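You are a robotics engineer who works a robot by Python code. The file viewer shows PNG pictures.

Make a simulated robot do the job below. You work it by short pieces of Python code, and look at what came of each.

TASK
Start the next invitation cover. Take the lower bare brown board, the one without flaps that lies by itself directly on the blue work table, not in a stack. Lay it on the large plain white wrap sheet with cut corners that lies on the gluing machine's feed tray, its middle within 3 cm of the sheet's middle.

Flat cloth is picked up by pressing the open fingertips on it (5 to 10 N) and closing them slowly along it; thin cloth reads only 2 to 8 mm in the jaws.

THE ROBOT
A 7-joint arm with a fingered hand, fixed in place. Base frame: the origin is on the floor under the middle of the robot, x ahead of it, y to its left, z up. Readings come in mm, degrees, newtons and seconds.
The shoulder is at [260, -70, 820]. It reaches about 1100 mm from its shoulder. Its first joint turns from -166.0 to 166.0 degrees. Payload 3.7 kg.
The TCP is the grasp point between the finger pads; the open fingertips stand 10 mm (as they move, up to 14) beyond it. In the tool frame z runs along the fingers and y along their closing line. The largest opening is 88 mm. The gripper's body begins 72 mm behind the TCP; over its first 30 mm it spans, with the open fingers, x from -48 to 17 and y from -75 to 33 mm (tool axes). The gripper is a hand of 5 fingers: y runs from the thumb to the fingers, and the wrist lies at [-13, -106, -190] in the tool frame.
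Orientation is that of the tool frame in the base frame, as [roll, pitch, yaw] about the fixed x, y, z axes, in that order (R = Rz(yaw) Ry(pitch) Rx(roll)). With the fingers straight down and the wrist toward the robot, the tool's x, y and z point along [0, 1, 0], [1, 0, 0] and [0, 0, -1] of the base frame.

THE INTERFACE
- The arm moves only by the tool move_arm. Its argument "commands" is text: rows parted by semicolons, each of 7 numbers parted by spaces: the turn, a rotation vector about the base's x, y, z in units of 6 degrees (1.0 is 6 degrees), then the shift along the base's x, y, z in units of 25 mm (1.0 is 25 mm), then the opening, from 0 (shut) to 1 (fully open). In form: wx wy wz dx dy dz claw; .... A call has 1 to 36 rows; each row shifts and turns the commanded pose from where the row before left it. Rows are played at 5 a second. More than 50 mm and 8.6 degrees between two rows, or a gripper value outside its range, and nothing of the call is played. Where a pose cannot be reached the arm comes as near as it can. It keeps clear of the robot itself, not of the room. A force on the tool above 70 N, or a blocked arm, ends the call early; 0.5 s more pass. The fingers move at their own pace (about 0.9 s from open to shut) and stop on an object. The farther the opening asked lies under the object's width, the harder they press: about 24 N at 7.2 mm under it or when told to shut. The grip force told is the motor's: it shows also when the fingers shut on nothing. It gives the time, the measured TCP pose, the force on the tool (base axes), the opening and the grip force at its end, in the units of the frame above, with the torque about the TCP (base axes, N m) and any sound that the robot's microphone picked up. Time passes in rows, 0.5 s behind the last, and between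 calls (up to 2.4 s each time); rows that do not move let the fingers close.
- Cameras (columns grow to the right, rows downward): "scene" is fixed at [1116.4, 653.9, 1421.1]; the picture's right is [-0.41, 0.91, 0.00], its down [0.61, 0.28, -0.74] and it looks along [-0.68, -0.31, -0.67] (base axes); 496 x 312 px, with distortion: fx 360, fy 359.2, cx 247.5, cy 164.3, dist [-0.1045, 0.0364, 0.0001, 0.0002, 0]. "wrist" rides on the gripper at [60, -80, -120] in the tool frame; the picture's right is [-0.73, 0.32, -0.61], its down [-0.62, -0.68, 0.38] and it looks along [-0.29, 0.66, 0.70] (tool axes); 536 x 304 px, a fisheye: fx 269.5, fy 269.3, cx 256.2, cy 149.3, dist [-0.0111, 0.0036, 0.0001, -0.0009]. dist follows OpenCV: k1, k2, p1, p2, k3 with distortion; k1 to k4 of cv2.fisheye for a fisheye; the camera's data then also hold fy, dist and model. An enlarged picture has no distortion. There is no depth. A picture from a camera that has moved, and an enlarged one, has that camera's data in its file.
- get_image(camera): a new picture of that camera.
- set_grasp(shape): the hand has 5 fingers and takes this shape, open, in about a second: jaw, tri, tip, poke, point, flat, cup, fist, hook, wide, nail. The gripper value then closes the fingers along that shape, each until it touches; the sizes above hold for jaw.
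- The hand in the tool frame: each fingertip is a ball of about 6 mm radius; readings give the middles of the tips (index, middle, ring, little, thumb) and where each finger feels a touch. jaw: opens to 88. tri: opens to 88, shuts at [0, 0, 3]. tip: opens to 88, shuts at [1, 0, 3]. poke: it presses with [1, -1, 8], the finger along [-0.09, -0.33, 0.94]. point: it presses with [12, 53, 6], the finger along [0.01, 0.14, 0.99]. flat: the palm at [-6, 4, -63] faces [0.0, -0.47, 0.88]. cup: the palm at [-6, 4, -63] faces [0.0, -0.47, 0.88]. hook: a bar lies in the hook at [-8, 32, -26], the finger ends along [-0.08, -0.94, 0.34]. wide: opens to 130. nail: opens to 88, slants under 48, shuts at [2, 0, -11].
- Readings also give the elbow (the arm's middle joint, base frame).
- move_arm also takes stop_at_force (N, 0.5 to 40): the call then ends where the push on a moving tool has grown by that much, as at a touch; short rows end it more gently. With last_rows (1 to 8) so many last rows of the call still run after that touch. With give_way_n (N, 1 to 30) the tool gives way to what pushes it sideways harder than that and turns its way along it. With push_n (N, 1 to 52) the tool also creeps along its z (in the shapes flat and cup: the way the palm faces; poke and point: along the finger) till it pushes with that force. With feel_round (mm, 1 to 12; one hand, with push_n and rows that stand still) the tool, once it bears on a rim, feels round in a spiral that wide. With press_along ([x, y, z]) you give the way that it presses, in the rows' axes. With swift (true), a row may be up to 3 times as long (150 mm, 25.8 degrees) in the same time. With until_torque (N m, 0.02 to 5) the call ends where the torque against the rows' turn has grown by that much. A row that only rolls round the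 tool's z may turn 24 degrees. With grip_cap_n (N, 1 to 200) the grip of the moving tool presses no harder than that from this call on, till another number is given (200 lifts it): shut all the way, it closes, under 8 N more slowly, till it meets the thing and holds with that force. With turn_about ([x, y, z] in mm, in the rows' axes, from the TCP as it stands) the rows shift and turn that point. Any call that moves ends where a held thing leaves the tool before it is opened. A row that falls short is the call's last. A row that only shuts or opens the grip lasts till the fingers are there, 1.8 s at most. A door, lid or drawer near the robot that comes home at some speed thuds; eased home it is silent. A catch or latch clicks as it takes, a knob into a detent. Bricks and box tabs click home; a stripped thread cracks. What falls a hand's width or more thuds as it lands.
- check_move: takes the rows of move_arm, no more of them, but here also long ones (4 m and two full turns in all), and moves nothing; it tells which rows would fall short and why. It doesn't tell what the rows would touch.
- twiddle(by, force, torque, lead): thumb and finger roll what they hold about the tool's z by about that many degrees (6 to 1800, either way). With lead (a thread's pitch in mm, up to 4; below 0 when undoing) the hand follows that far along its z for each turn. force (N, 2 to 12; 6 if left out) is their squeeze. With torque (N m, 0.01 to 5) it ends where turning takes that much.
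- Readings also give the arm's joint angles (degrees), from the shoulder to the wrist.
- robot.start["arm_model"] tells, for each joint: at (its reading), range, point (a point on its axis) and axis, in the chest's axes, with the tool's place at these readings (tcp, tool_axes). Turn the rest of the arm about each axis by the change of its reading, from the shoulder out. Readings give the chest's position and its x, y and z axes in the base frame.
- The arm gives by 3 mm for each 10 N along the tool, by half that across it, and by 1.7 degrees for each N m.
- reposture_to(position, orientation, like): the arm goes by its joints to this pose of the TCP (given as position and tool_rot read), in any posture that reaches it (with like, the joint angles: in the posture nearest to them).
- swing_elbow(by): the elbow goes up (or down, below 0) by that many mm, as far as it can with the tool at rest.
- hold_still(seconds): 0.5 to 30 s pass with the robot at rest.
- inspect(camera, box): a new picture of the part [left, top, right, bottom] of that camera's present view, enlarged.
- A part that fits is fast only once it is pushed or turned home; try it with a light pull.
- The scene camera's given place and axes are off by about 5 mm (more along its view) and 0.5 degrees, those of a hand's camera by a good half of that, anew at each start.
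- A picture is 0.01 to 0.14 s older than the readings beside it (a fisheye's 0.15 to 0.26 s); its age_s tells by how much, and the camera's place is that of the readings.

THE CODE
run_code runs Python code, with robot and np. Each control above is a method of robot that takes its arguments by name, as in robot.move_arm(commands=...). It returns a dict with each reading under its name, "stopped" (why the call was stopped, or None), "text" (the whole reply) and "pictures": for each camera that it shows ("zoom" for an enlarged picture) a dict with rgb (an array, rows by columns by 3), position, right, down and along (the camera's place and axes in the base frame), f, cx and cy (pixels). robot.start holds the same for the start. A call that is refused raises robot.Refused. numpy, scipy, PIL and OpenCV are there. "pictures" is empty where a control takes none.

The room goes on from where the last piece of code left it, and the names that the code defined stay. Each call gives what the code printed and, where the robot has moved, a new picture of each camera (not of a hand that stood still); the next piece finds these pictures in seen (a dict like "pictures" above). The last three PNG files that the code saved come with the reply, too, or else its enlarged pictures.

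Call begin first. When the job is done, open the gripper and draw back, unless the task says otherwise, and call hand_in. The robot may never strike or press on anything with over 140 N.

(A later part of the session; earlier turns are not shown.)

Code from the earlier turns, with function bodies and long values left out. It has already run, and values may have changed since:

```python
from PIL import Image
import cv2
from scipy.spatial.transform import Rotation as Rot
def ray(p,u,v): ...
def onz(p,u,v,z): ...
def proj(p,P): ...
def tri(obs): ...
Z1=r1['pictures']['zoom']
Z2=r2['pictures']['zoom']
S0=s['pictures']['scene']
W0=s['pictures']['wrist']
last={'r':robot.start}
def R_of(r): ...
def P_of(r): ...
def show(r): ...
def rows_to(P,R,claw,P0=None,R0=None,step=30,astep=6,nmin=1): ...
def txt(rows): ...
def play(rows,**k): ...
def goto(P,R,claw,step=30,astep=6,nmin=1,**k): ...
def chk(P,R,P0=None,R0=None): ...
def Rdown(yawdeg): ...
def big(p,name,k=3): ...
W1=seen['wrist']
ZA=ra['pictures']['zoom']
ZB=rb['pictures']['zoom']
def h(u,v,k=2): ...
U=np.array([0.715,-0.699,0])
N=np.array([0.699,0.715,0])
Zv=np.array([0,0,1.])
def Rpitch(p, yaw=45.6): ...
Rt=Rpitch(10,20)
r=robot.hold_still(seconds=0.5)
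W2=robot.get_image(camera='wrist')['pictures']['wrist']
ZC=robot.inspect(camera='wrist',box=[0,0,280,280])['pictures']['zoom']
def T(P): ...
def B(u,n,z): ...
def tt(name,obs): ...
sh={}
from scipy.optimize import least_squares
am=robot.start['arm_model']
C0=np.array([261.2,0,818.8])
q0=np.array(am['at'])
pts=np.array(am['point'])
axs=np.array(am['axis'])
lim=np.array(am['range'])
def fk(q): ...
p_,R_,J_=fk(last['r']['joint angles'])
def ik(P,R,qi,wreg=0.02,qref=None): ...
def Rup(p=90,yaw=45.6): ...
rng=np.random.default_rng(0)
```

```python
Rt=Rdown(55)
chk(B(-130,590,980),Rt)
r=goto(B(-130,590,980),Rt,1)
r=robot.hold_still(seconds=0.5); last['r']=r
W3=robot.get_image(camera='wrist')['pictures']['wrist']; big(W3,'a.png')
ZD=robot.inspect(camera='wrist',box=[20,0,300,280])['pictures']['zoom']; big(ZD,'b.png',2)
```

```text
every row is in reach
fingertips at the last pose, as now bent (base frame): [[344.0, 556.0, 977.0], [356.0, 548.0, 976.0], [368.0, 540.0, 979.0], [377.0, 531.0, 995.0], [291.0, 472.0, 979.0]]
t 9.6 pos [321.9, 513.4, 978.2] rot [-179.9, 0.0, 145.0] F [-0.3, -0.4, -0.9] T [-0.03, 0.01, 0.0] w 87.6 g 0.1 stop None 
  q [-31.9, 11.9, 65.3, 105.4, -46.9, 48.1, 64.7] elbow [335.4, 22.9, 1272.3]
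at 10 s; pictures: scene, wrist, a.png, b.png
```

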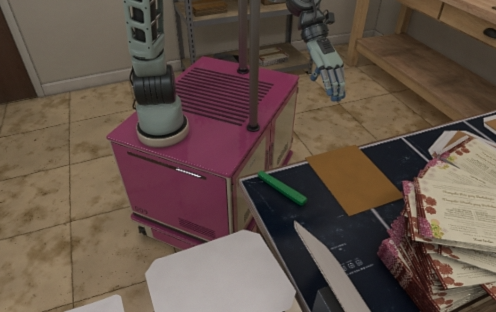

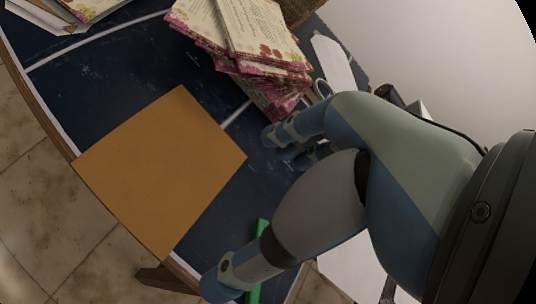

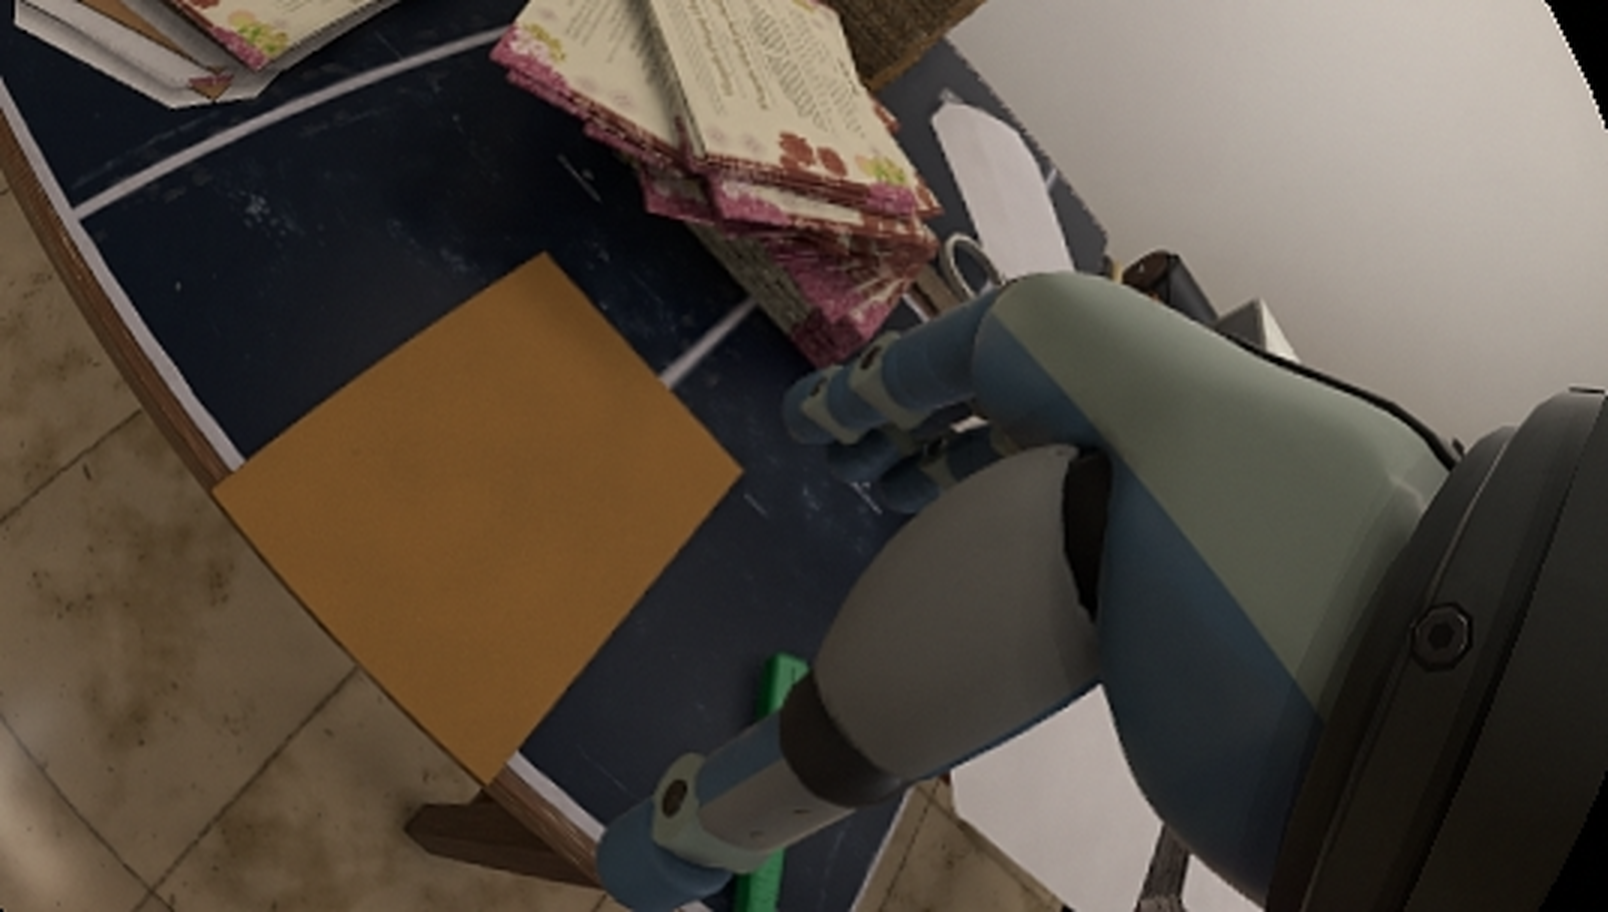

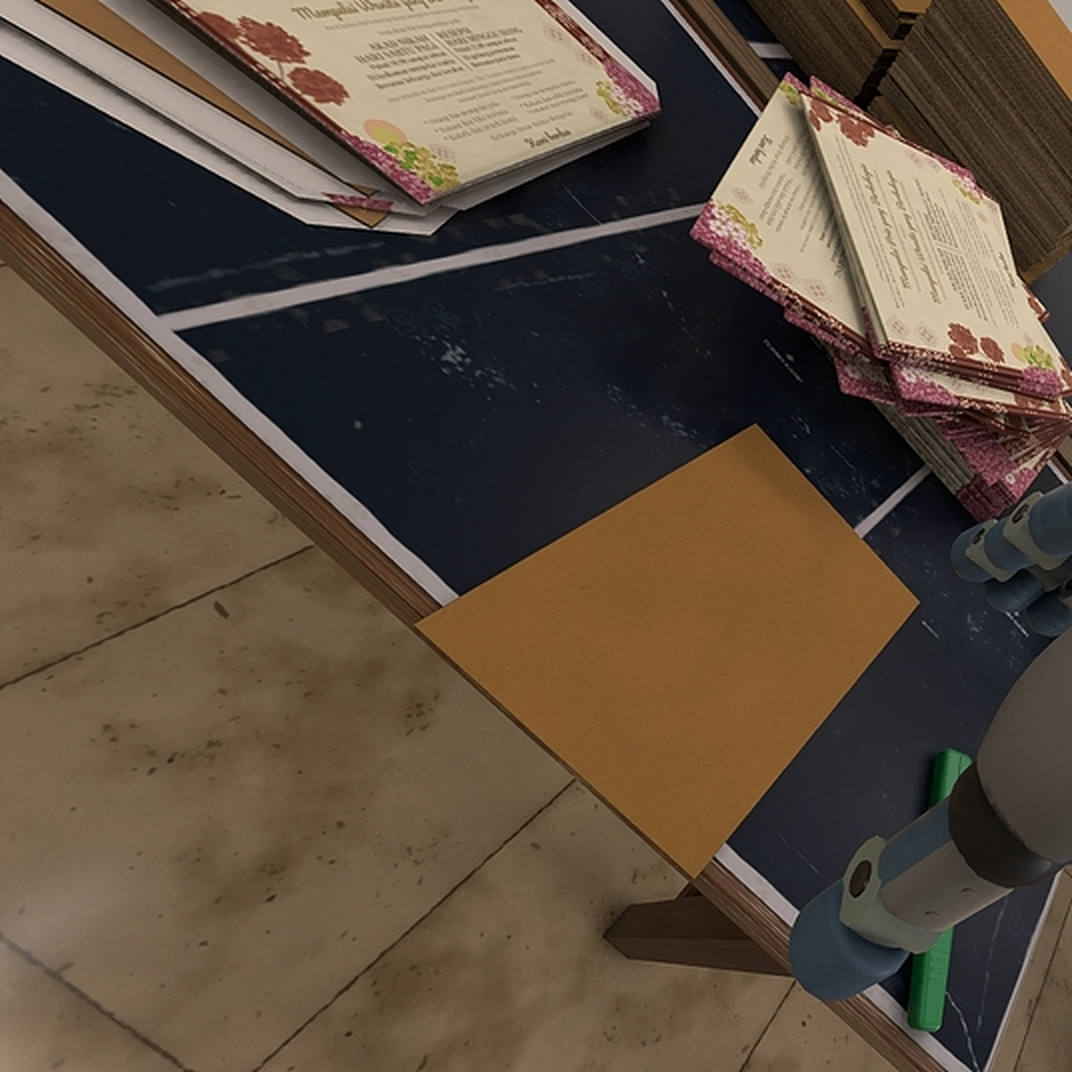

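```python
# camera correction in the camera's own frame
corr={'s':np.zeros(6),'w':np.zeros(6)}
def iss(p): return np.linalg.norm(np.array(p['position'])-[1116.4,653.9,1421.1])<2
CAMW=np.array([[-0.73,0.32,-0.61],[-0.62,-0.68,0.38],[-0.29,0.66,0.70]]).T
def frame(p):
    if 'Rc' in p: return p['Rc']
    return np.stack([p['right'],p['down'],p['along']],1)
for Z,W in ((ZA,W1),(ZB,W1),(ZC,W2),(ZD,W3)):
    print(Z['along'],W['along'],Z['position']-W['position'])
    Z['Rc']=frame(W)
def fix(p,c=None):
    c=corr if c is None else c
    x=c['s' if iss(p) else 'w']; Rc=frame(p)
    D=Rot.from_rotvec(Rc@x[3:],degrees=True).as_matrix()
    q=dict(p); q['position']=np.array(p['position'])+Rc@x[:3]
    for k in('right','down','along'): q[k]=D@np.array(p[k])
    return q
obs={
'bnr':[(Z1,90,102),(ZA,*h(299,656)),(ZD,*h(696,879))],
'bnl':[(Z1,246,62),(ZD,*h(415,624))],
'bfl':[(ZA,*h(558,252)),(ZD,*h(756,423))],
'bfr':[(Z1,226,281),(ZA,*h(767,466)),(ZD,*h(920,602))],
'tc':[(S0,*h(720,541,3)),(ZA,*h(692,943))],
'ln':[(Z2,314,103),(ZB,*h(172,648)),(ZC,*h(117,600))],
'lf':[(Z2,396,233),(ZB,*h(368,453)),(ZC,*h(328,324))],
'rn':[(Z2,59,195),(W0,*h(411,88,3)),(ZC,*h(772,700))],
'mc':[(ZB,*h(736,331)),(ZC,*h(663,80))],
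'bb':[(ZB,*h(445,407)),(ZC,*h(419,266))],
'line':[(Z1,391,40),(ZD,*h(165,323))],
'stk':[(ZA,*h(903,414)),(ZD,*h(980,522))],
}
def bundle(obs,extra=None):
    keys=list(obs); X0=np.array([tri(obs[k])[0] for k in keys])
    def f(x):
        c={'s':x[:6],'w':x[6:12]}; X=x[12:].reshape(-1,3); res=[x[:3]/5,x[3:6]/.5,x[6:9]/3,x[9:12]/.3]
        for k,P in zip(keys,X):
            for p,u,v in obs[k]:
                res.append((proj(fix(p,c),P)[0]-[u,v])/p['f']/0.002)
        if extra: res.append(np.array(extra(dict(zip(keys,X)))))
        return np.concatenate(res)
    s=least_squares(f,np.r_[np.zeros(12),X0.ravel()],loss='soft_l1')
    corr['s']=s.x[:6];corr['w']=s.x[6:12]; print(np.round(corr['s'],2).tolist(),np.round(corr['w'],2).tolist(),s.cost)
    X=dict(zip(keys,s.x[12:].reshape(-1,3)))
    for k in keys: print(k,T(X[k]),tri([(fix(p),u,v) for p,u,v in obs[k]])[1])
    return X
X=bundle(obs)
```

```text
[ 0.6  0.4 -0.7] [ 0.6  0.4 -0.7] [0. 0. 0.]
[ 0.6  0.4 -0.7] [ 0.6  0.4 -0.7] [0. 0. 0.]
[ 0.8 -0.  -0.6] [ 0.8 -0.  -0.6] [0. 0. 0.]
[ 0.6  0.4 -0.7] [ 0.6  0.4 -0.7] [0. 0. 0.]
[0.19, -4.48, -1.06, 0.45, 0.2, -0.03] [-1.43, 0.44, 1.57, 0.37, -0.16, 0.2] 4.962248371389177
bnr [-97.1 585.1 758.3] [0.3, 0.5, 0.3]
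bnl [-267.9  586.6  759.3] [0.3, 0.3]
bfl [-266.3  819.   757.3] [0.4, 0.4]
bfr [-94.8 815.6 759. ] [0.3, 0.3, 0.5]
tc [106.  596.9 753.7] [0.1, 0.1]
ln [126.  780.2 752.9] [0.1, 0.3, 0.3]
lf [119.9 951.5 772.8] [0.1, 0.2, 0.2]
rn [393.3 790.4 750.9] [0.4, 0.7, 0.3]
mc [ 213.6 1076.9  945.9] [0.7, 0.7]
bb [ 131.6 1025.1  777.5] [0.3, 0.3]
line [-426.3  608.8  759. ] [0.4, 0.4]
stk [-95.2 938.2 752.6] [1.3, 1.3]
at 10 s; pictures: none, as the robot has not moved
```

```python
r=robot.set_grasp(shape='wide'); last['r']=r; print(r['text'])
for yaw in (0.6,45.6,90.6):
    chk(B(-181,701,770),Rdown(yaw))
```

```text
time: 11.0
position: [321.9, 513.4, 978.3]
tool_rot: [-179.9, 0.0, 145.0]
contact_force: [-0.1, 0.0, 0.9]
ft_torque: [-0.01, 0.02, 0.02]
width: 129.2
grip_force: 0.0
shape: wide
fingertips: [[4.9, 70.5, -12.1], [-8.5, 68.9, -10.0], [-22.4, 67.9, -10.6], [-37.8, 63.1, -28.6], [-1.2, -70.5, -11.7]]
joint angles: [-31.7, 11.8, 65.3, 105.5, -46.8, 47.9, 64.6]
elbow: [335.4, 22.9, 1272.3]
chest position: [261.4, 0.1, 818.8]
chest axes: [[1.0, 0.0, -0.0008], [0.0, 1.0, -0.0004], [0.0008, 0.0004, 1.0]]
every row is in reach
fingertips at the last pose, as now bent (base frame): [[429.0, 633.0, 783.0], [428.0, 619.0, 781.0], [427.0, 605.0, 782.0], [422.0, 590.0, 800.0], [289.0, 626.0, 783.0]]
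every row is in reach
fingertips at the last pose, as now bent (base frame): [[404.0, 681.0, 783.0], [414.0, 671.0, 781.0], [423.0, 660.0, 782.0], [430.0, 646.0, 800.0], [310.0, 577.0, 783.0]]
every row is in reach
fingertips at the last pose, as now bent (base frame): [[353.0, 698.0, 783.0], [367.0, 697.0, 781.0], [381.0, 696.0, 782.0], [396.0, 691.0, 800.0], [360.0, 558.0, 783.0]]
at 11 s; pictures: scene, wrist
```

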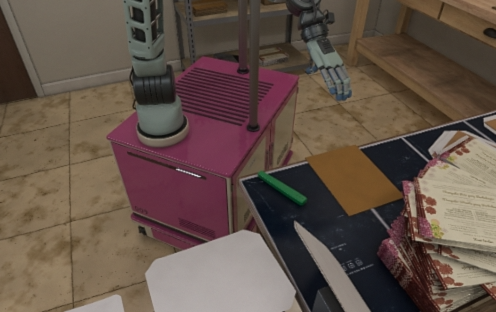

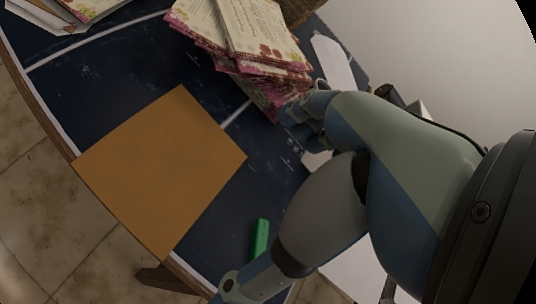

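```python
def tf(name,obs):
    X,e=tri([(fix(p),u,v) for p,u,v in obs]); print(name,T(X),e); return X
tf('stack c1',[(ZA,*h(398,8)),(ZD,*h(690,232))])
tf('stack c2',[(ZA,*h(636,140)),(ZD,*h(873,352))])
tf('stack c3',[(ZA,*h(603,190)),(ZD,*h(838,390))])
tf('stand tip',[(S0,*h(886,662,3)),(ZB,*h(177,340))])
tf('stand tip',[(S0,*h(881,675,3)),(ZB,*h(177,362))])
tilt=Rot.from_euler('x',-0.6,degrees=True)
Rw=Rdown(85.6)*tilt
print([(Rw.apply(t)) for t in last['r']['fingertips']])
r=goto(B(-181,701,860),Rw,1)
r=goto(B(-181,701,785),Rw,1,step=15)
```

```text
stack c1 [-357.3  813.5  829.8] [3.5, 3.5]
stack c2 [-240.4  842.9  856.1] [0.9, 0.9]
stack c3 [-238.3  823.8  829.3] [0.1, 0.1]
stand tip [ 47.4 835.9 844.5] [23.4, 23.4]
stand tip [ 51.6 837.2 832.3] [22.4, 22.4]
[array([ 0.5, 70.5, 12.8]), array([13.8, 67.9, 10.7]), array([27.5, 65.9, 11.3]), array([42.5, 59.7, 29.3]), array([ -4.2, -70.5,  11. ])]
t 12.9 pos [358.9, 627.2, 860.7] rot [179.6, -0.1, 175.5] F [-1.2, -0.3, 0.3] T [-0.03, 0.0, -0.02] w 129.3 g 0.2 stop None 
  q [-37.3, 37.2, 62.7, 98.2, -61.6, 35.0, 41.6] elbow [473.3, 140.0, 1179.0]
t 14.7 pos [360.5, 629.4, 785.3] rot [179.6, -0.1, 175.5] F [-0.4, -0.2, 0.5] T [-0.04, 0.01, -0.01] w 129.3 g 0.0 stop None 
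  q [-42.1, 39.4, 54.1, 102.2, -71.2, 27.6, 51.4] elbow [469.8, 165.6, 1165.9]
at 15 s; pictures: scene, wrist
```

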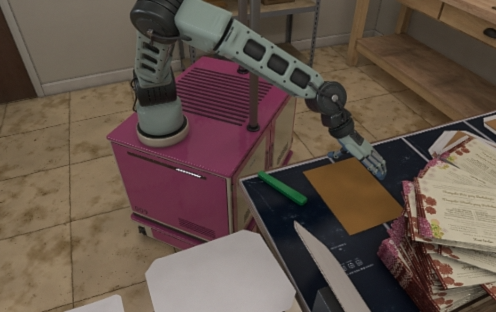

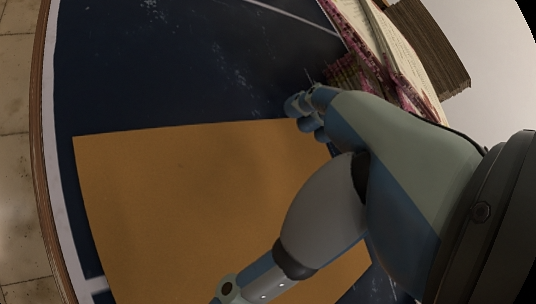

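```python
r=robot.hold_still(seconds=1.0); last['r']=r; print(r['text'])
Z4=robot.inspect(camera='scene',box=[280,120,430,250])['pictures']['zoom']; big(Z4,'a.png',3)
W4=robot.get_image(camera='wrist')['pictures']['wrist']; big(W4,'b.png')
```

```text
time: 15.8
position: [360.6, 629.5, 785.5]
tool_rot: [179.6, -0.1, 175.5]
contact_force: [0.8, -0.8, 0.7]
mean force: [-0.06, 0.1, -0.47]
ft_torque: [-0.03, -0.01, 0.03]
width: 129.3
grip_force: 0.1
shape: wide
fingertips: [[4.6, 71.2, -13.1], [-9.3, 71.1, -11.7], [-23.0, 71.3, -13.7], [-38.9, 66.5, -32.9], [2.0, -70.6, -12.4]]
joint angles: [-42.1, 39.3, 54.1, 102.2, -71.2, 27.6, 51.4]
elbow: [469.8, 165.6, 1165.9]
chest position: [259.5, 0.2, 819.1]
chest axes: [[1.0, 0.0, -0.001], [0.0, 1.0, -0.0008], [0.001, 0.0008, 1.0]]
at 16 s; pictures: scene, wrist, a.png, b.png
```

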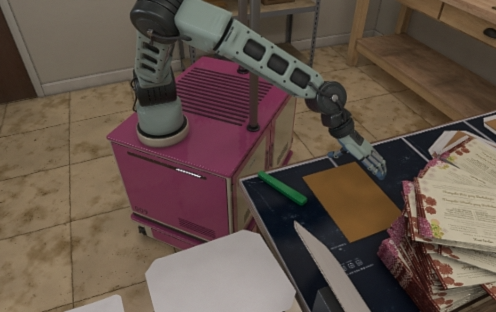

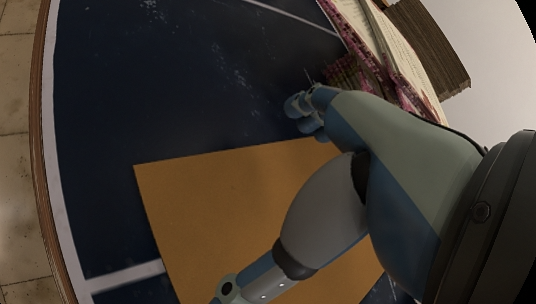

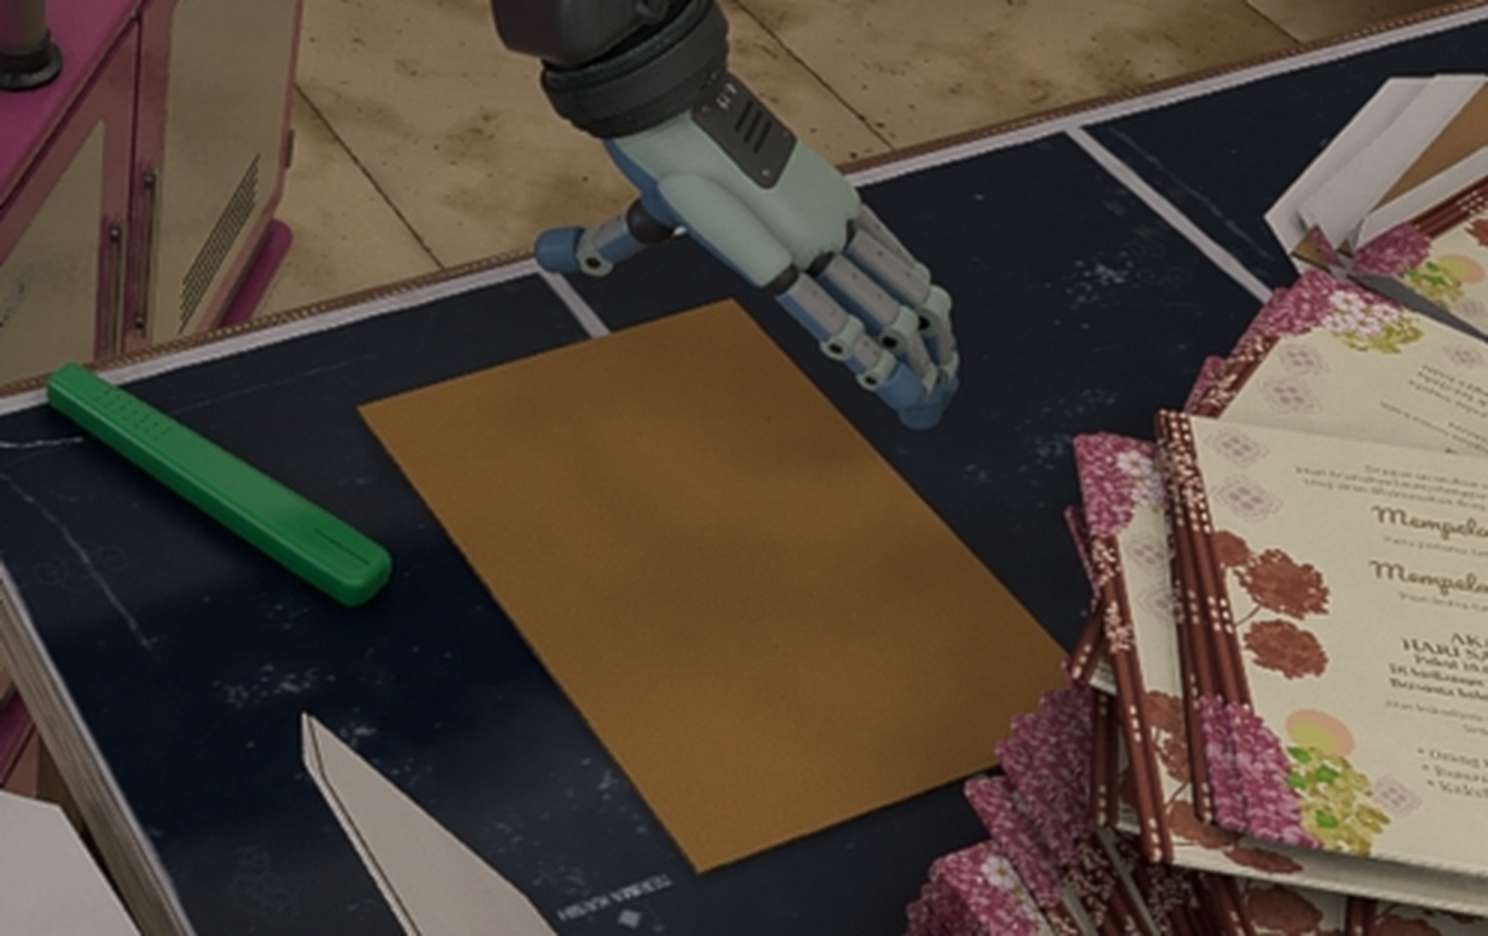

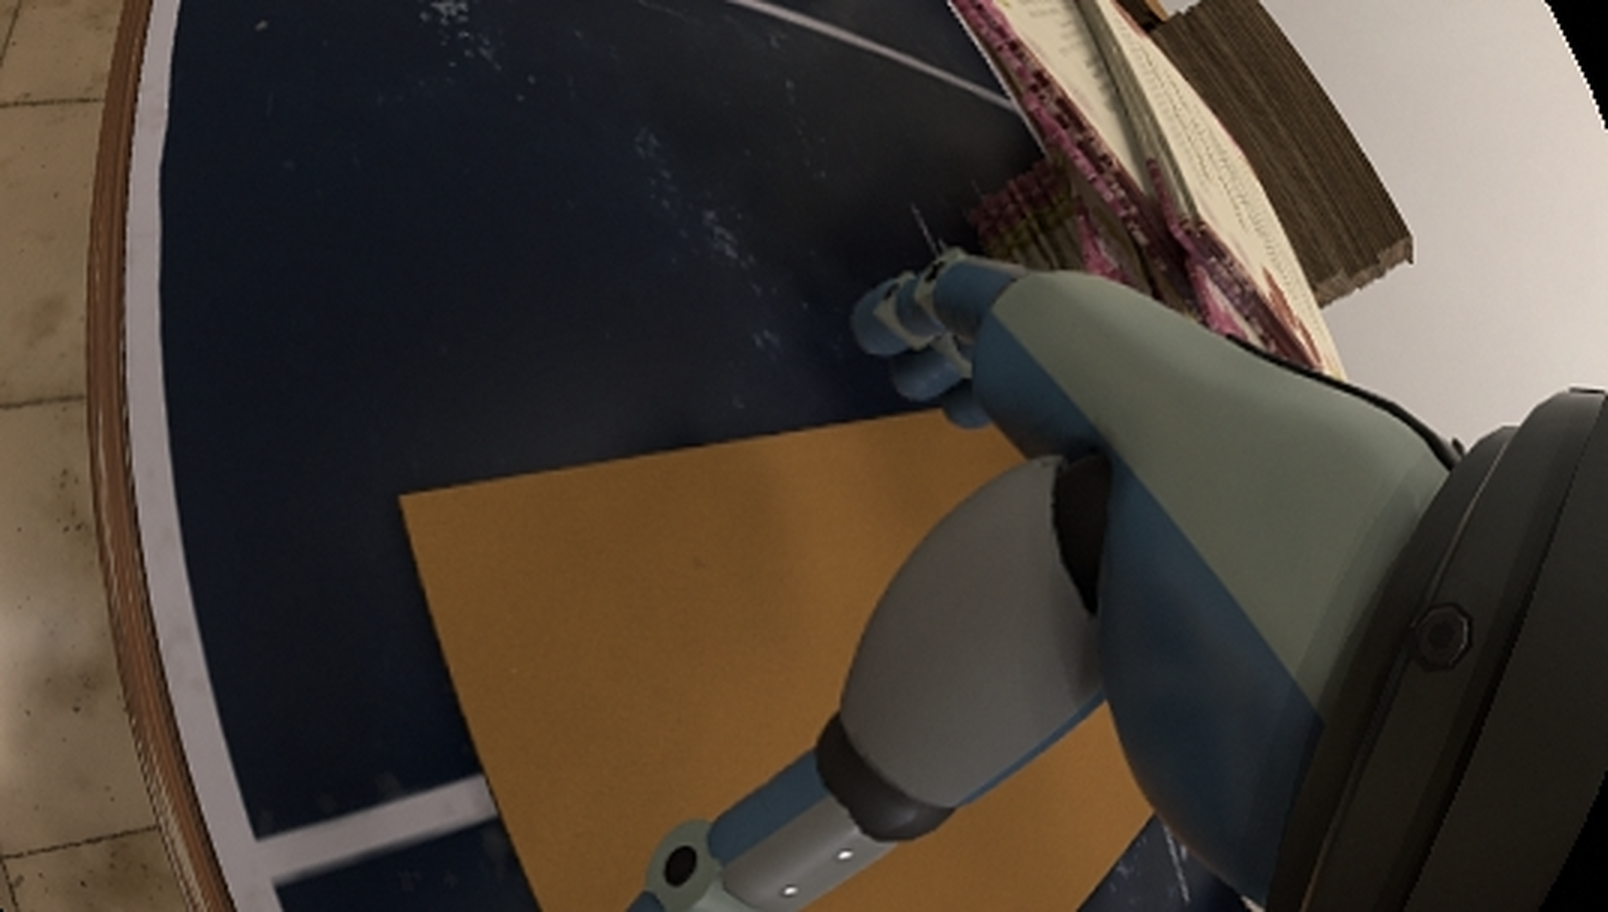

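```python
r=robot.hold_still(seconds=3.0); last['r']=r
Z5=robot.inspect(camera='scene',box=[280,120,430,250])['pictures']['zoom']; big(Z5,'a.png',3)
W5=robot.get_image(camera='wrist')['pictures']['wrist']; big(W5,'b.png')
for q in [(357,408),(733,298),(700,873)]: print(T(onz(fix(Z4),*h(*q,3),758)))
for q in [(400,495)]: print(T(onz(fix(W4),*h(*q,3),758)))
print(np.abs(Z5['rgb'].astype(int)-Z4['rgb']).mean())
```

```text
[-52.6 651.4 758. ]
[-224.6  649.5  758. ]
[-53.7 883.1 758. ]
[-224.3  649.8  758. ]
0.8147401433691757
at 19 s; pictures: scene, wrist, a.png, b.png
```

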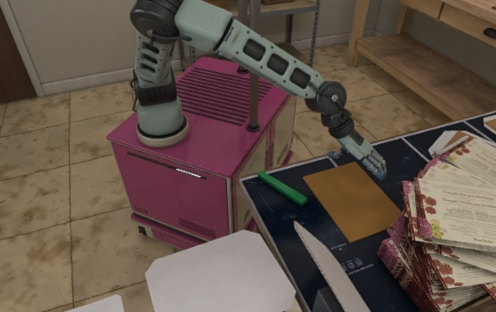

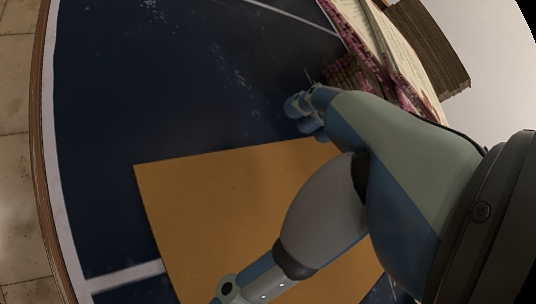

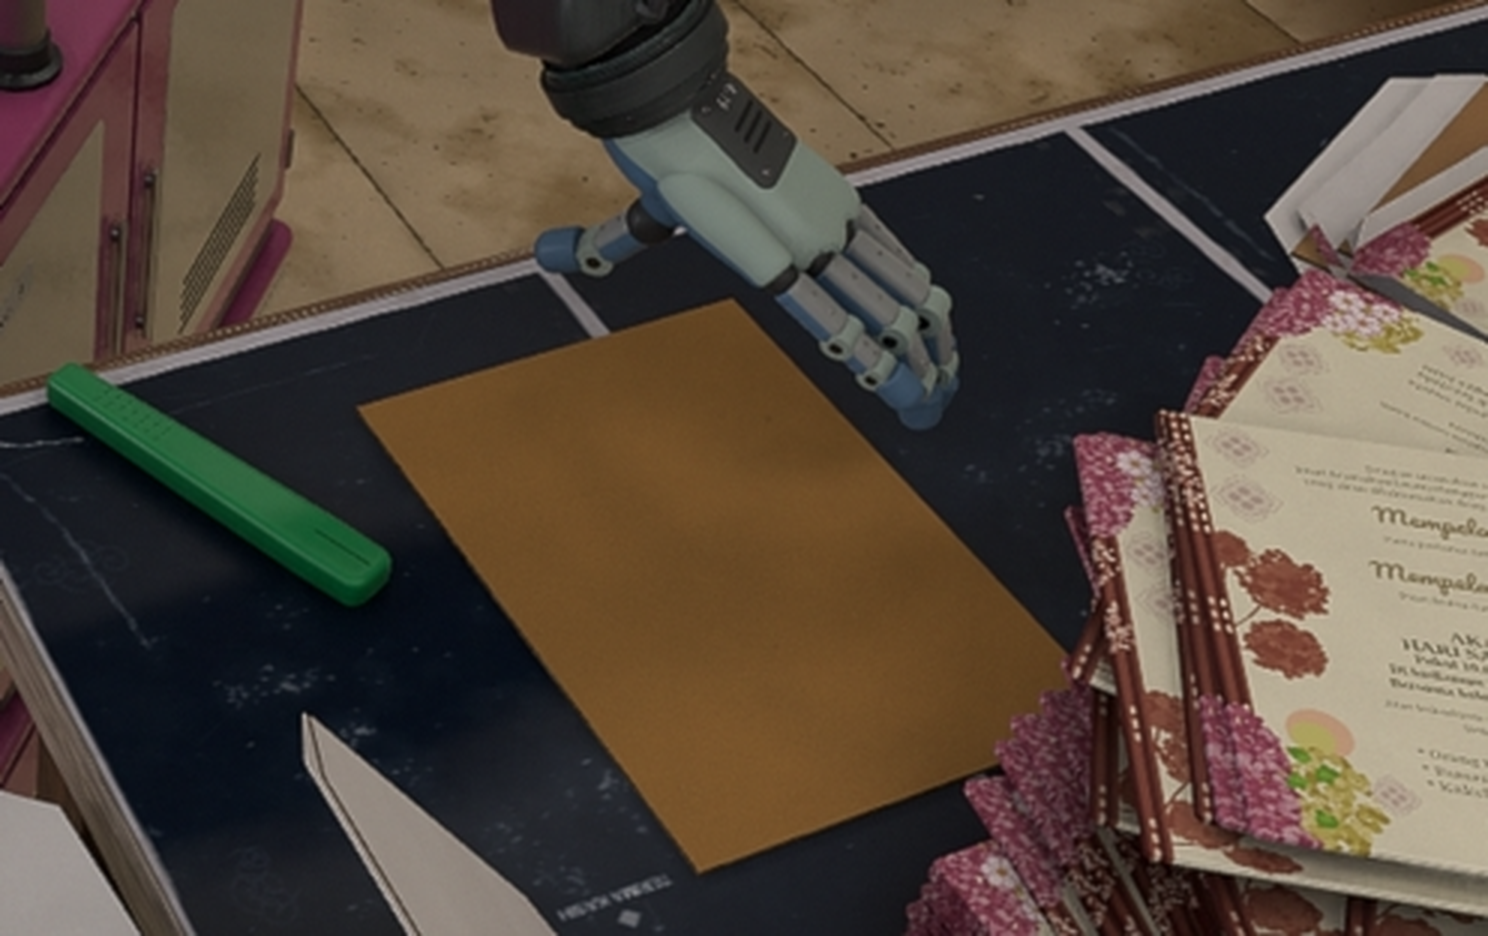

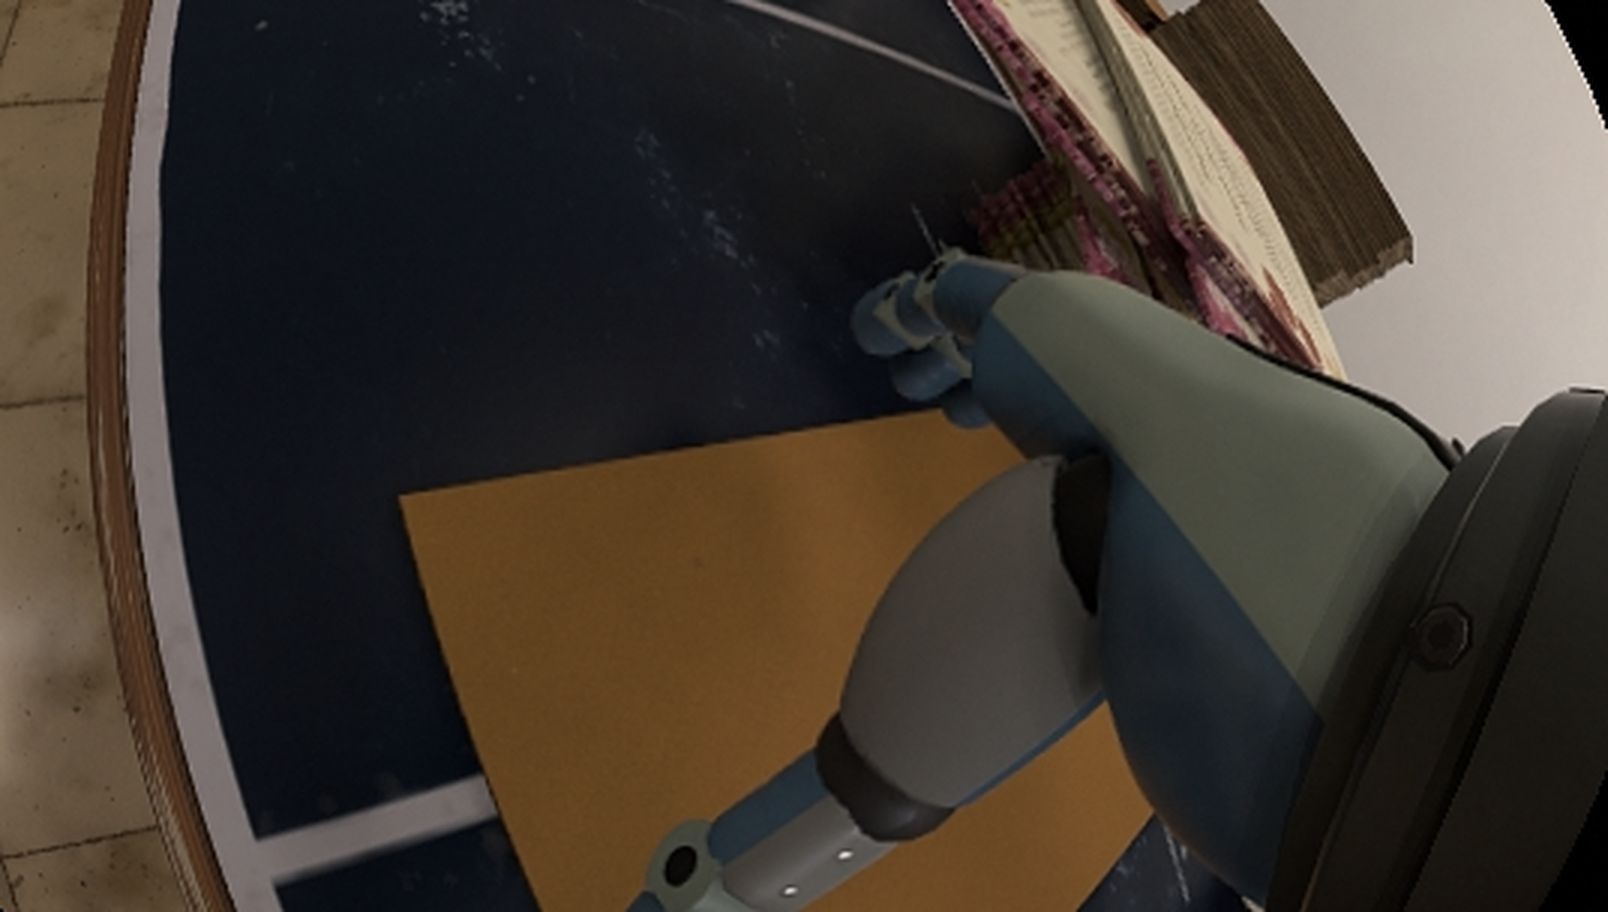

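```python
Rw=Rdown(85.6)*Rot.from_euler('x',-0.3,degrees=True)
r=goto(B(-141,728,780),Rw,1,step=15)
r=goto(B(-141,728,742),Rw,1,step=2,stop_at_force=3)
print(r['text']); print(T(P_of(r)))
```

```text
t 20.0 pos [408.5, 618.4, 778.7] rot [179.4, 0.3, 175.8] F [0.0, 0.6, 0.0] T [0.01, 0.02, 0.01] w 129.3 g 0.0 stop None 
  q [-36.6, 40.6, 55.6, 102.6, -70.4, 26.2, 46.1] elbow [499.9, 147.7, 1155.4]
t 24.5 pos [408.0, 618.3, 746.0] rot [179.5, 0.2, 175.7] F [-0.5, -0.3, 1.2] T [0.05, -0.05, -0.01] w 129.8 g 0.0 stop stopped in row 19: the force on the tool changed by as much as was asked; the commanded pose now lies on the row's line, as far along as the tool got 
  q [-39.6, 41.4, 50.5, 103.8, -75.5, 22.6, 51.8] elbow [492.3, 164.0, 1153.9]
time: 24.5
position: [408.0, 618.3, 746.0]
tool_rot: [179.5, 0.2, 175.7]
contact_force: [-0.5, -0.3, 1.2]
ft_torque: [0.05, -0.05, -0.01]
width: 129.8
grip_force: 0.0
shape: wide
fingertips: [[4.6, 71.2, -13.1], [-10.7, 71.2, -11.1], [-23.0, 71.3, -13.7], [-38.9, 66.5, -32.9], [0.3, -71.4, -13.0]]
touch: [-, [-7.7, 74.0, -6.9], -, -, [0.0, -70.6, -6.7]]
joint angles: [-39.6, 41.4, 50.5, 103.8, -75.5, 22.6, 51.8]
elbow: [492.3, 164.0, 1153.9]
joints allow a turn about the tool's z of: [200.0, -190.0]
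chest position: [259.5, 0.1, 819.1]
chest axes: [[1.0, 0.0, -0.001], [0.0, 1.0, -0.0007], [0.001, 0.0007, 1.0]]
stopped in row 19: the force on the tool changed by as much as was asked; the commanded pose now lies on the row's line, as far along as the tool got
[-140.5  727.3  746. ]
at 24 s; pictures: scene, wrist
```

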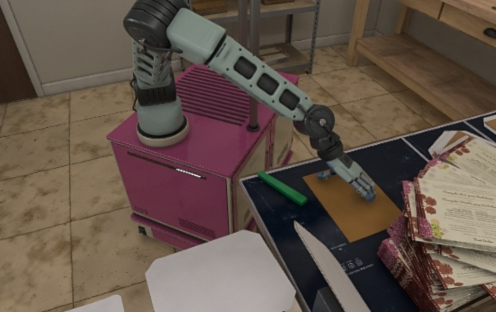

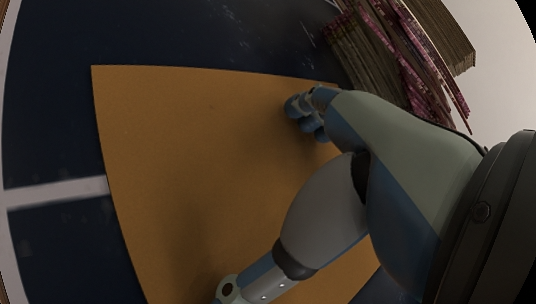

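```python
z0=[0,0,0,0,0,0,1]
def sh_rows(d,n,claw,w=(0,0,0)): return [list(np.array(w)/n/6)+list(np.array(d)/n/25)+[claw] for _ in range(n)]
r=play([z0]*4+sh_rows(B(-55,-48,0),16,1)+[z0]*2,push_n=5)
print(r['text']); print(T(P_of(r)))
Z6=robot.inspect(camera='scene',box=[280,120,430,250])['pictures']['zoom']; big(Z6,'a.png',3)
```

```text
t 29.4 pos [334.8, 623.8, 745.1] rot [179.4, -0.1, 175.4] F [1.6, 0.3, 4.8] T [0.12, -0.03, -0.04] w 129.8 g 0.1 stop None 
  q [-48.5, 38.7, 46.6, 105.6, -80.0, 23.0, 63.8] elbow [445.1, 185.4, 1164.3]
time: 29.4
position: [334.8, 623.8, 745.1]
tool_rot: [179.4, -0.1, 175.4]
contact_force: [1.6, 0.3, 4.8]
mean force: [1.62, -0.21, 5.25]
ft_torque: [0.12, -0.03, -0.04]
width: 129.8
grip_force: 0.1
shape: wide
fingertips: [[4.6, 71.2, -13.1], [-9.1, 71.4, -11.0], [-23.0, 71.3, -13.7], [-38.9, 66.5, -32.9], [0.3, -71.4, -13.0]]
touch: [-, [-9.2, 74.2, -5.8], -, -, [-0.3, -71.0, -6.9]]
joint angles: [-48.5, 38.7, 46.6, 105.6, -80.0, 23.0, 63.8]
elbow: [445.1, 185.4, 1164.3]
joints allow a turn about the tool's z of: [200.0, -200.0]
chest position: [259.4, -0.0, 819.1]
chest axes: [[1.0, 0.0, -0.0009], [0.0, 1.0, -0.0007], [0.0009, 0.0007, 1.0]]
[-196.7  680.   745.1]
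at 29 s; pictures: scene, wrist, a.png
```

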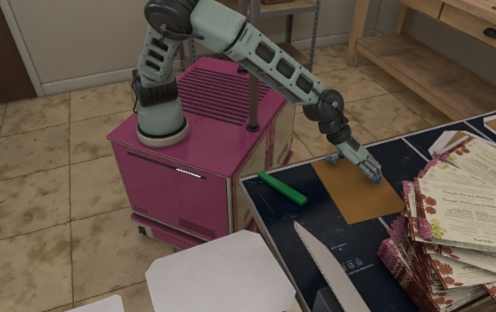

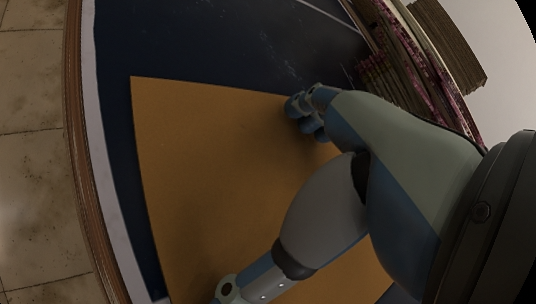

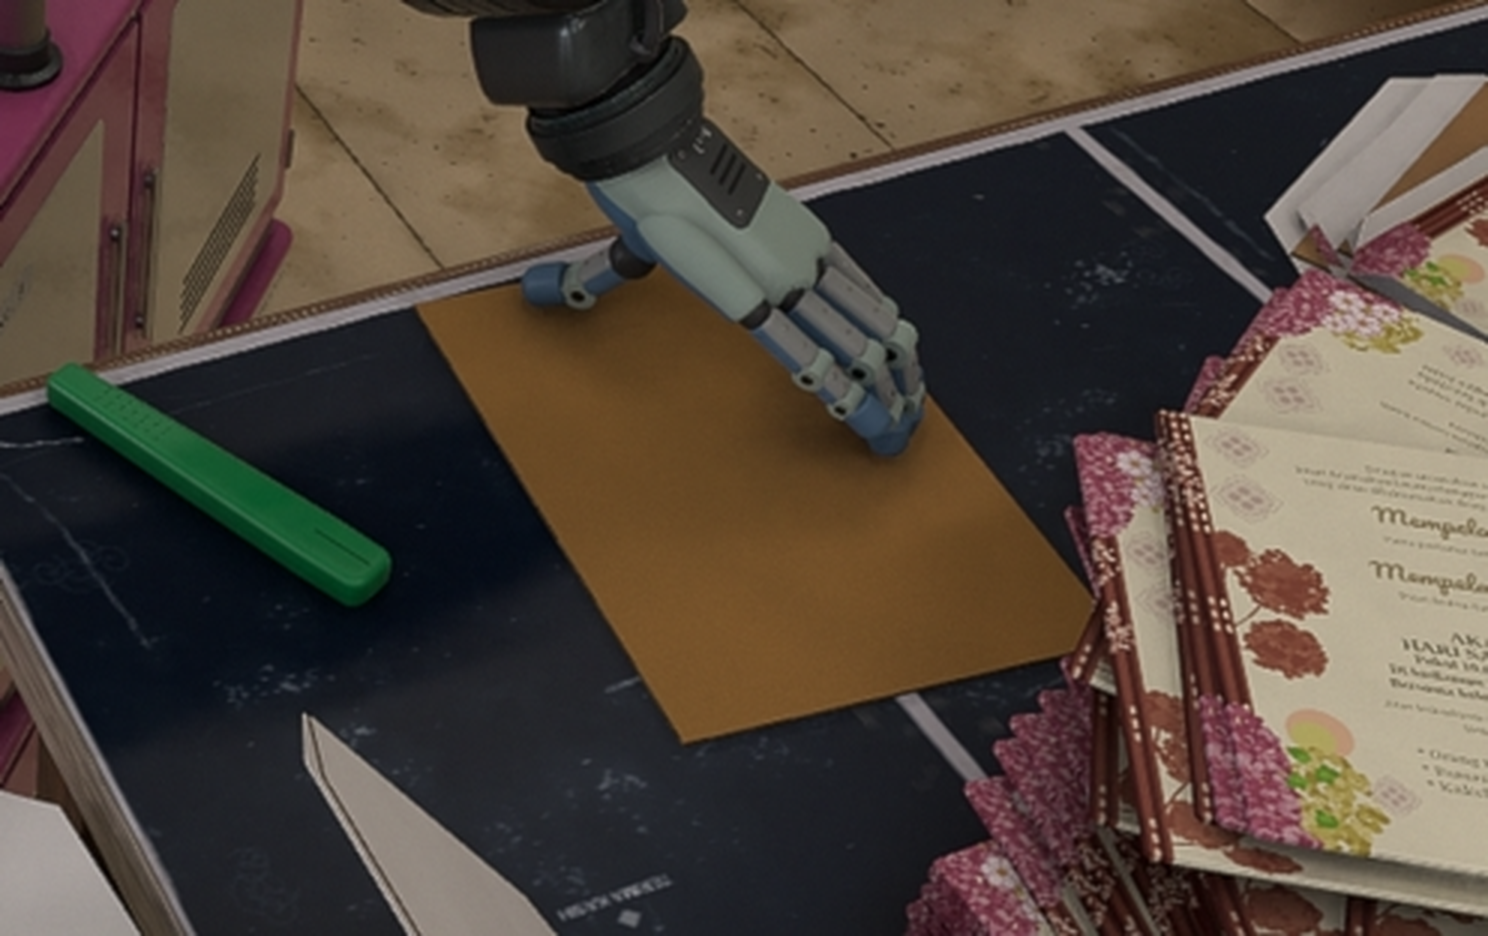

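```python
X=bundle(obs,extra=lambda X:[(X[k][2]-753)/1.0 for k in('bnr','bnl','bfl','bfr')])
r=goto(P_of(last['r'])+[0,0,20],None,1,step=8)
def brown(rgb):
    hsv=cv2.cvtColor(cv2.GaussianBlur(rgb,(3,3),0),cv2.COLOR_RGB2HSV)
    return ((hsv[...,0]>=10)&(hsv[...,0]<=22)&(hsv[...,1]>150)&(hsv[...,2]>55)).astype(np.uint8)
def ortho(p,z,ur=(-400,150),nr=(520,950),k=2):
    us=np.arange(ur[0],ur[1],1/k); ns=np.arange(nr[1],nr[0],-1/k); uu,nn=np.meshgrid(us,ns)
    zz=z(uu,nn) if callable(z) else np.full_like(uu,z)
    P=uu[...,None]*U+nn[...,None]*N+zz[...,None]*Zv
    px=proj(fix(p),P.reshape(-1,3)).reshape(*uu.shape,2).astype(np.float32)
    return cv2.remap(p['rgb'],px[...,0],px[...,1],cv2.INTER_CUBIC)
def grid(im,ur,nr,k=2,st=50):
    im=im.copy()
    for u in range(int(np.ceil(ur[0]/st))*st,ur[1],st):
        x=int((u-ur[0])*k); cv2.line(im,(x,0),(x,im.shape[0]),(0,255,255),1); cv2.putText(im,str(u),(x+2,12),0,.4,(255,255,0))
    for n in range(int(np.ceil(nr[0]/st))*st,nr[1],st):
        y=int((nr[1]-n)*k); cv2.line(im,(0,y),(im.shape[1],y),(0,255,255),1); cv2.putText(im,str(n),(2,y-2),0,.4,(255,255,0))
    return im
def board_top(name='a.png'):
    Z=robot.inspect(camera='scene',box=[260,115,430,250])['pictures']['zoom']
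    ur=(-400,150);nr=(520,950); im=ortho(Z,753,ur,nr)
    m=cv2.morphologyEx(brown(im),cv2.MORPH_OPEN,np.ones((7,7)))
    n,lab,st,_=cv2.connectedComponentsWithStats(m); i=1+np.argmax(st[1:,4])
    ys,xs=np.nonzero(lab==i); pts_=np.stack([ur[0]+xs/2,nr[1]-ys/2],1).astype(np.float32)
    rect=cv2.minAreaRect(pts_); bx=cv2.boxPoints(rect); print('rect',np.round(rect[0],1),np.round(rect[1],1),round(rect[2],1),bx.tolist())
    g=grid(im,ur,nr); cv2.polylines(g,[np.stack([(bx[:,0]-ur[0])*2,(nr[1]-bx[:,1])*2],1).astype(np.int32)],True,(255,0,0),1)
    Image.fromarray(g).save(name); return rect
rect=board_top()
```

```text
[-0.17, -2.03, -0.81, 0.3, 0.17, -0.05] [-3.73, 2.32, 5.03, 0.35, -0.1, 0.18] 6.165656891167999
bnr [-96.3 585.8 753.1] [0.2, 0.3, 0.3]
bnl [-267.6  587.6  753. ] [0.3, 0.3]
bfl [-265.3  819.6  752.9] [0.4, 0.4]
bfr [-94.1 817.  753.3] [0.2, 0.6, 0.5]
tc [106.9 597.7 747.7] [0.0, 0.0]
ln [127.  781.5 747.3] [0.1, 0.2, 0.3]
lf [121.  953.2 767.4] [0.1, 0.3, 0.2]
rn [395.2 791.7 745.1] [0.2, 0.5, 0.3]
mc [ 214.8 1079.1  940.9] [0.7, 0.7]
bb [ 132.7 1027.3  771.9] [0.3, 0.3]
line [-426.4  609.8  753. ] [0.5, 0.5]
stk [-94.2 938.9 748.2] [1.3, 1.3]
t 30.3 pos [333.4, 623.7, 762.7] rot [179.4, -0.2, 175.4] F [0.2, -1.3, 0.5] T [0.01, -0.02, -0.04] w 129.9 g 0.1 stop None 
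  q [-47.1, 37.9, 48.8, 105.0, -76.1, 24.4, 59.9] elbow [448.7, 177.8, 1172.4]
rect [-174.7  731.5] [228.2 168.5] 84.1 [[-270.24267578125, 626.642578125], [-102.60005187988281, 609.38525390625], [-79.228759765625, 836.4205322265625], [-246.8713836669922, 853.6778564453125]]
at 30 s; pictures: scene, wrist, a.png
```

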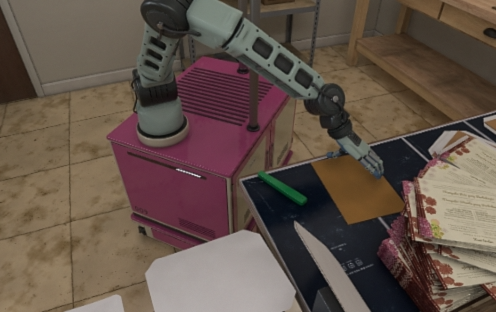

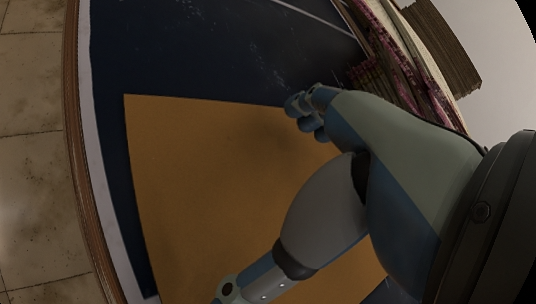

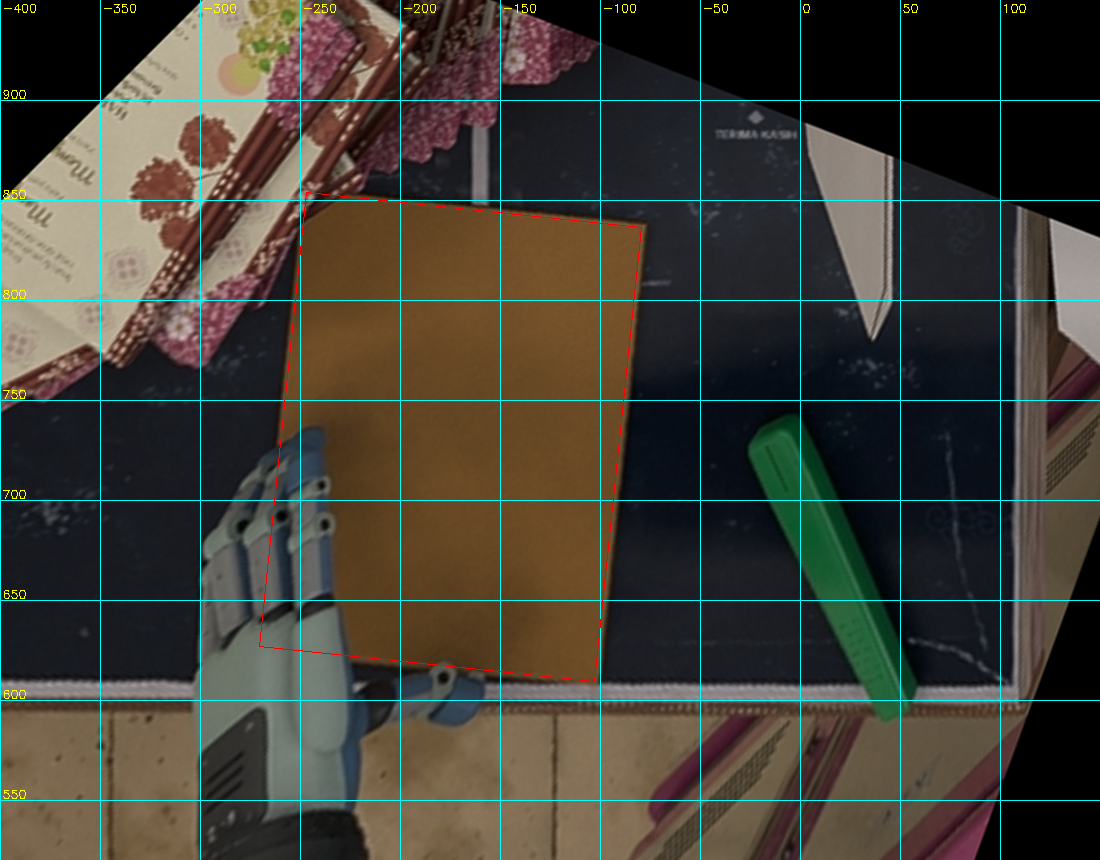

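```python
def seat(u,n,yaw,ztouch=746,tilt=-0.3):
    Rw=Rdown(yaw)*Rot.from_euler('x',tilt,degrees=True)
    goto(B(u,n,ztouch+16),Rw,1,step=15)
    goto(B(u,n,ztouch+3),Rw,1,step=5)
    r=goto(B(u,n,ztouch-5),Rw,1,step=1.5,stop_at_force=3); print(r.get('touch'))
seat(-174,726,85.6)
r=play([z0]*4+sh_rows(B(-22,-32,0),8,1,w=(0,0,-10))+sh_rows(B(0,0,0),10,1,w=(0,0,-35))+[z0]*2,push_n=6)
print(r.get('touch')); print(T(P_of(r)))
rect=board_top()
```

```text
t 31.4 pos [384.5, 640.3, 761.9] rot [-180.0, 0.1, 176.0] F [0.6, 0.2, -0.3] T [0.04, -0.01, -0.01] w 129.9 g 0.1 stop None 
  q [-42.7, 41.9, 51.3, 100.1, -70.8, 26.0, 48.3] elbow [480.7, 176.6, 1150.7]
t 32.4 pos [382.8, 641.5, 748.5] rot [179.9, 0.0, 175.5] F [0.2, -0.7, -0.2] T [0.0, -0.01, 0.03] w 129.9 g 0.0 stop None 
  q [-44.3, 42.0, 49.0, 100.7, -72.9, 24.6, 51.4] elbow [476.2, 187.1, 1148.4]
t 33.9 pos [382.4, 641.4, 745.6] rot [179.6, -0.4, 175.5] F [0.4, 0.2, 0.1] T [0.02, -0.01, -0.01] w 129.9 g 0.0 stop stopped in row 5: the force on the tool changed by as much as was asked; the commanded pose now lies on the row's line, as far along as the tool got 
  q [-44.0, 42.4, 49.2, 101.0, -74.8, 24.1, 53.1] elbow [474.3, 186.6, 1146.1]
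[None, [-7.2, 73.1, -6.2], None, None, [0.5, -70.3, -6.7]]
t 39.2 pos [343.6, 632.3, 745.7] rot [179.0, -0.2, 130.9] F [0.4, -0.5, 7.2] T [0.15, -0.24, 0.07] w 129.9 g 0.1 stop None 
  q [-64.9, 37.7, 34.1, 99.7, -76.9, 48.3, 103.8] elbow [371.4, 221.2, 1166.8]
[None, [-8.8, 73.8, -5.1], None, None, [-0.7, -71.0, -8.2]]
[-196.3  692.3  745.7]
rect [-190.4  706.6] [230.2 169. ] 79.6 [[-294.2358093261719, 608.5775756835938], [-127.97357940673828, 578.1917114257812], [-86.59487915039062, 804.6035766601562], [-252.85711669921875, 834.9894409179688]]
at 39 s; pictures: scene, wrist, a.png
```

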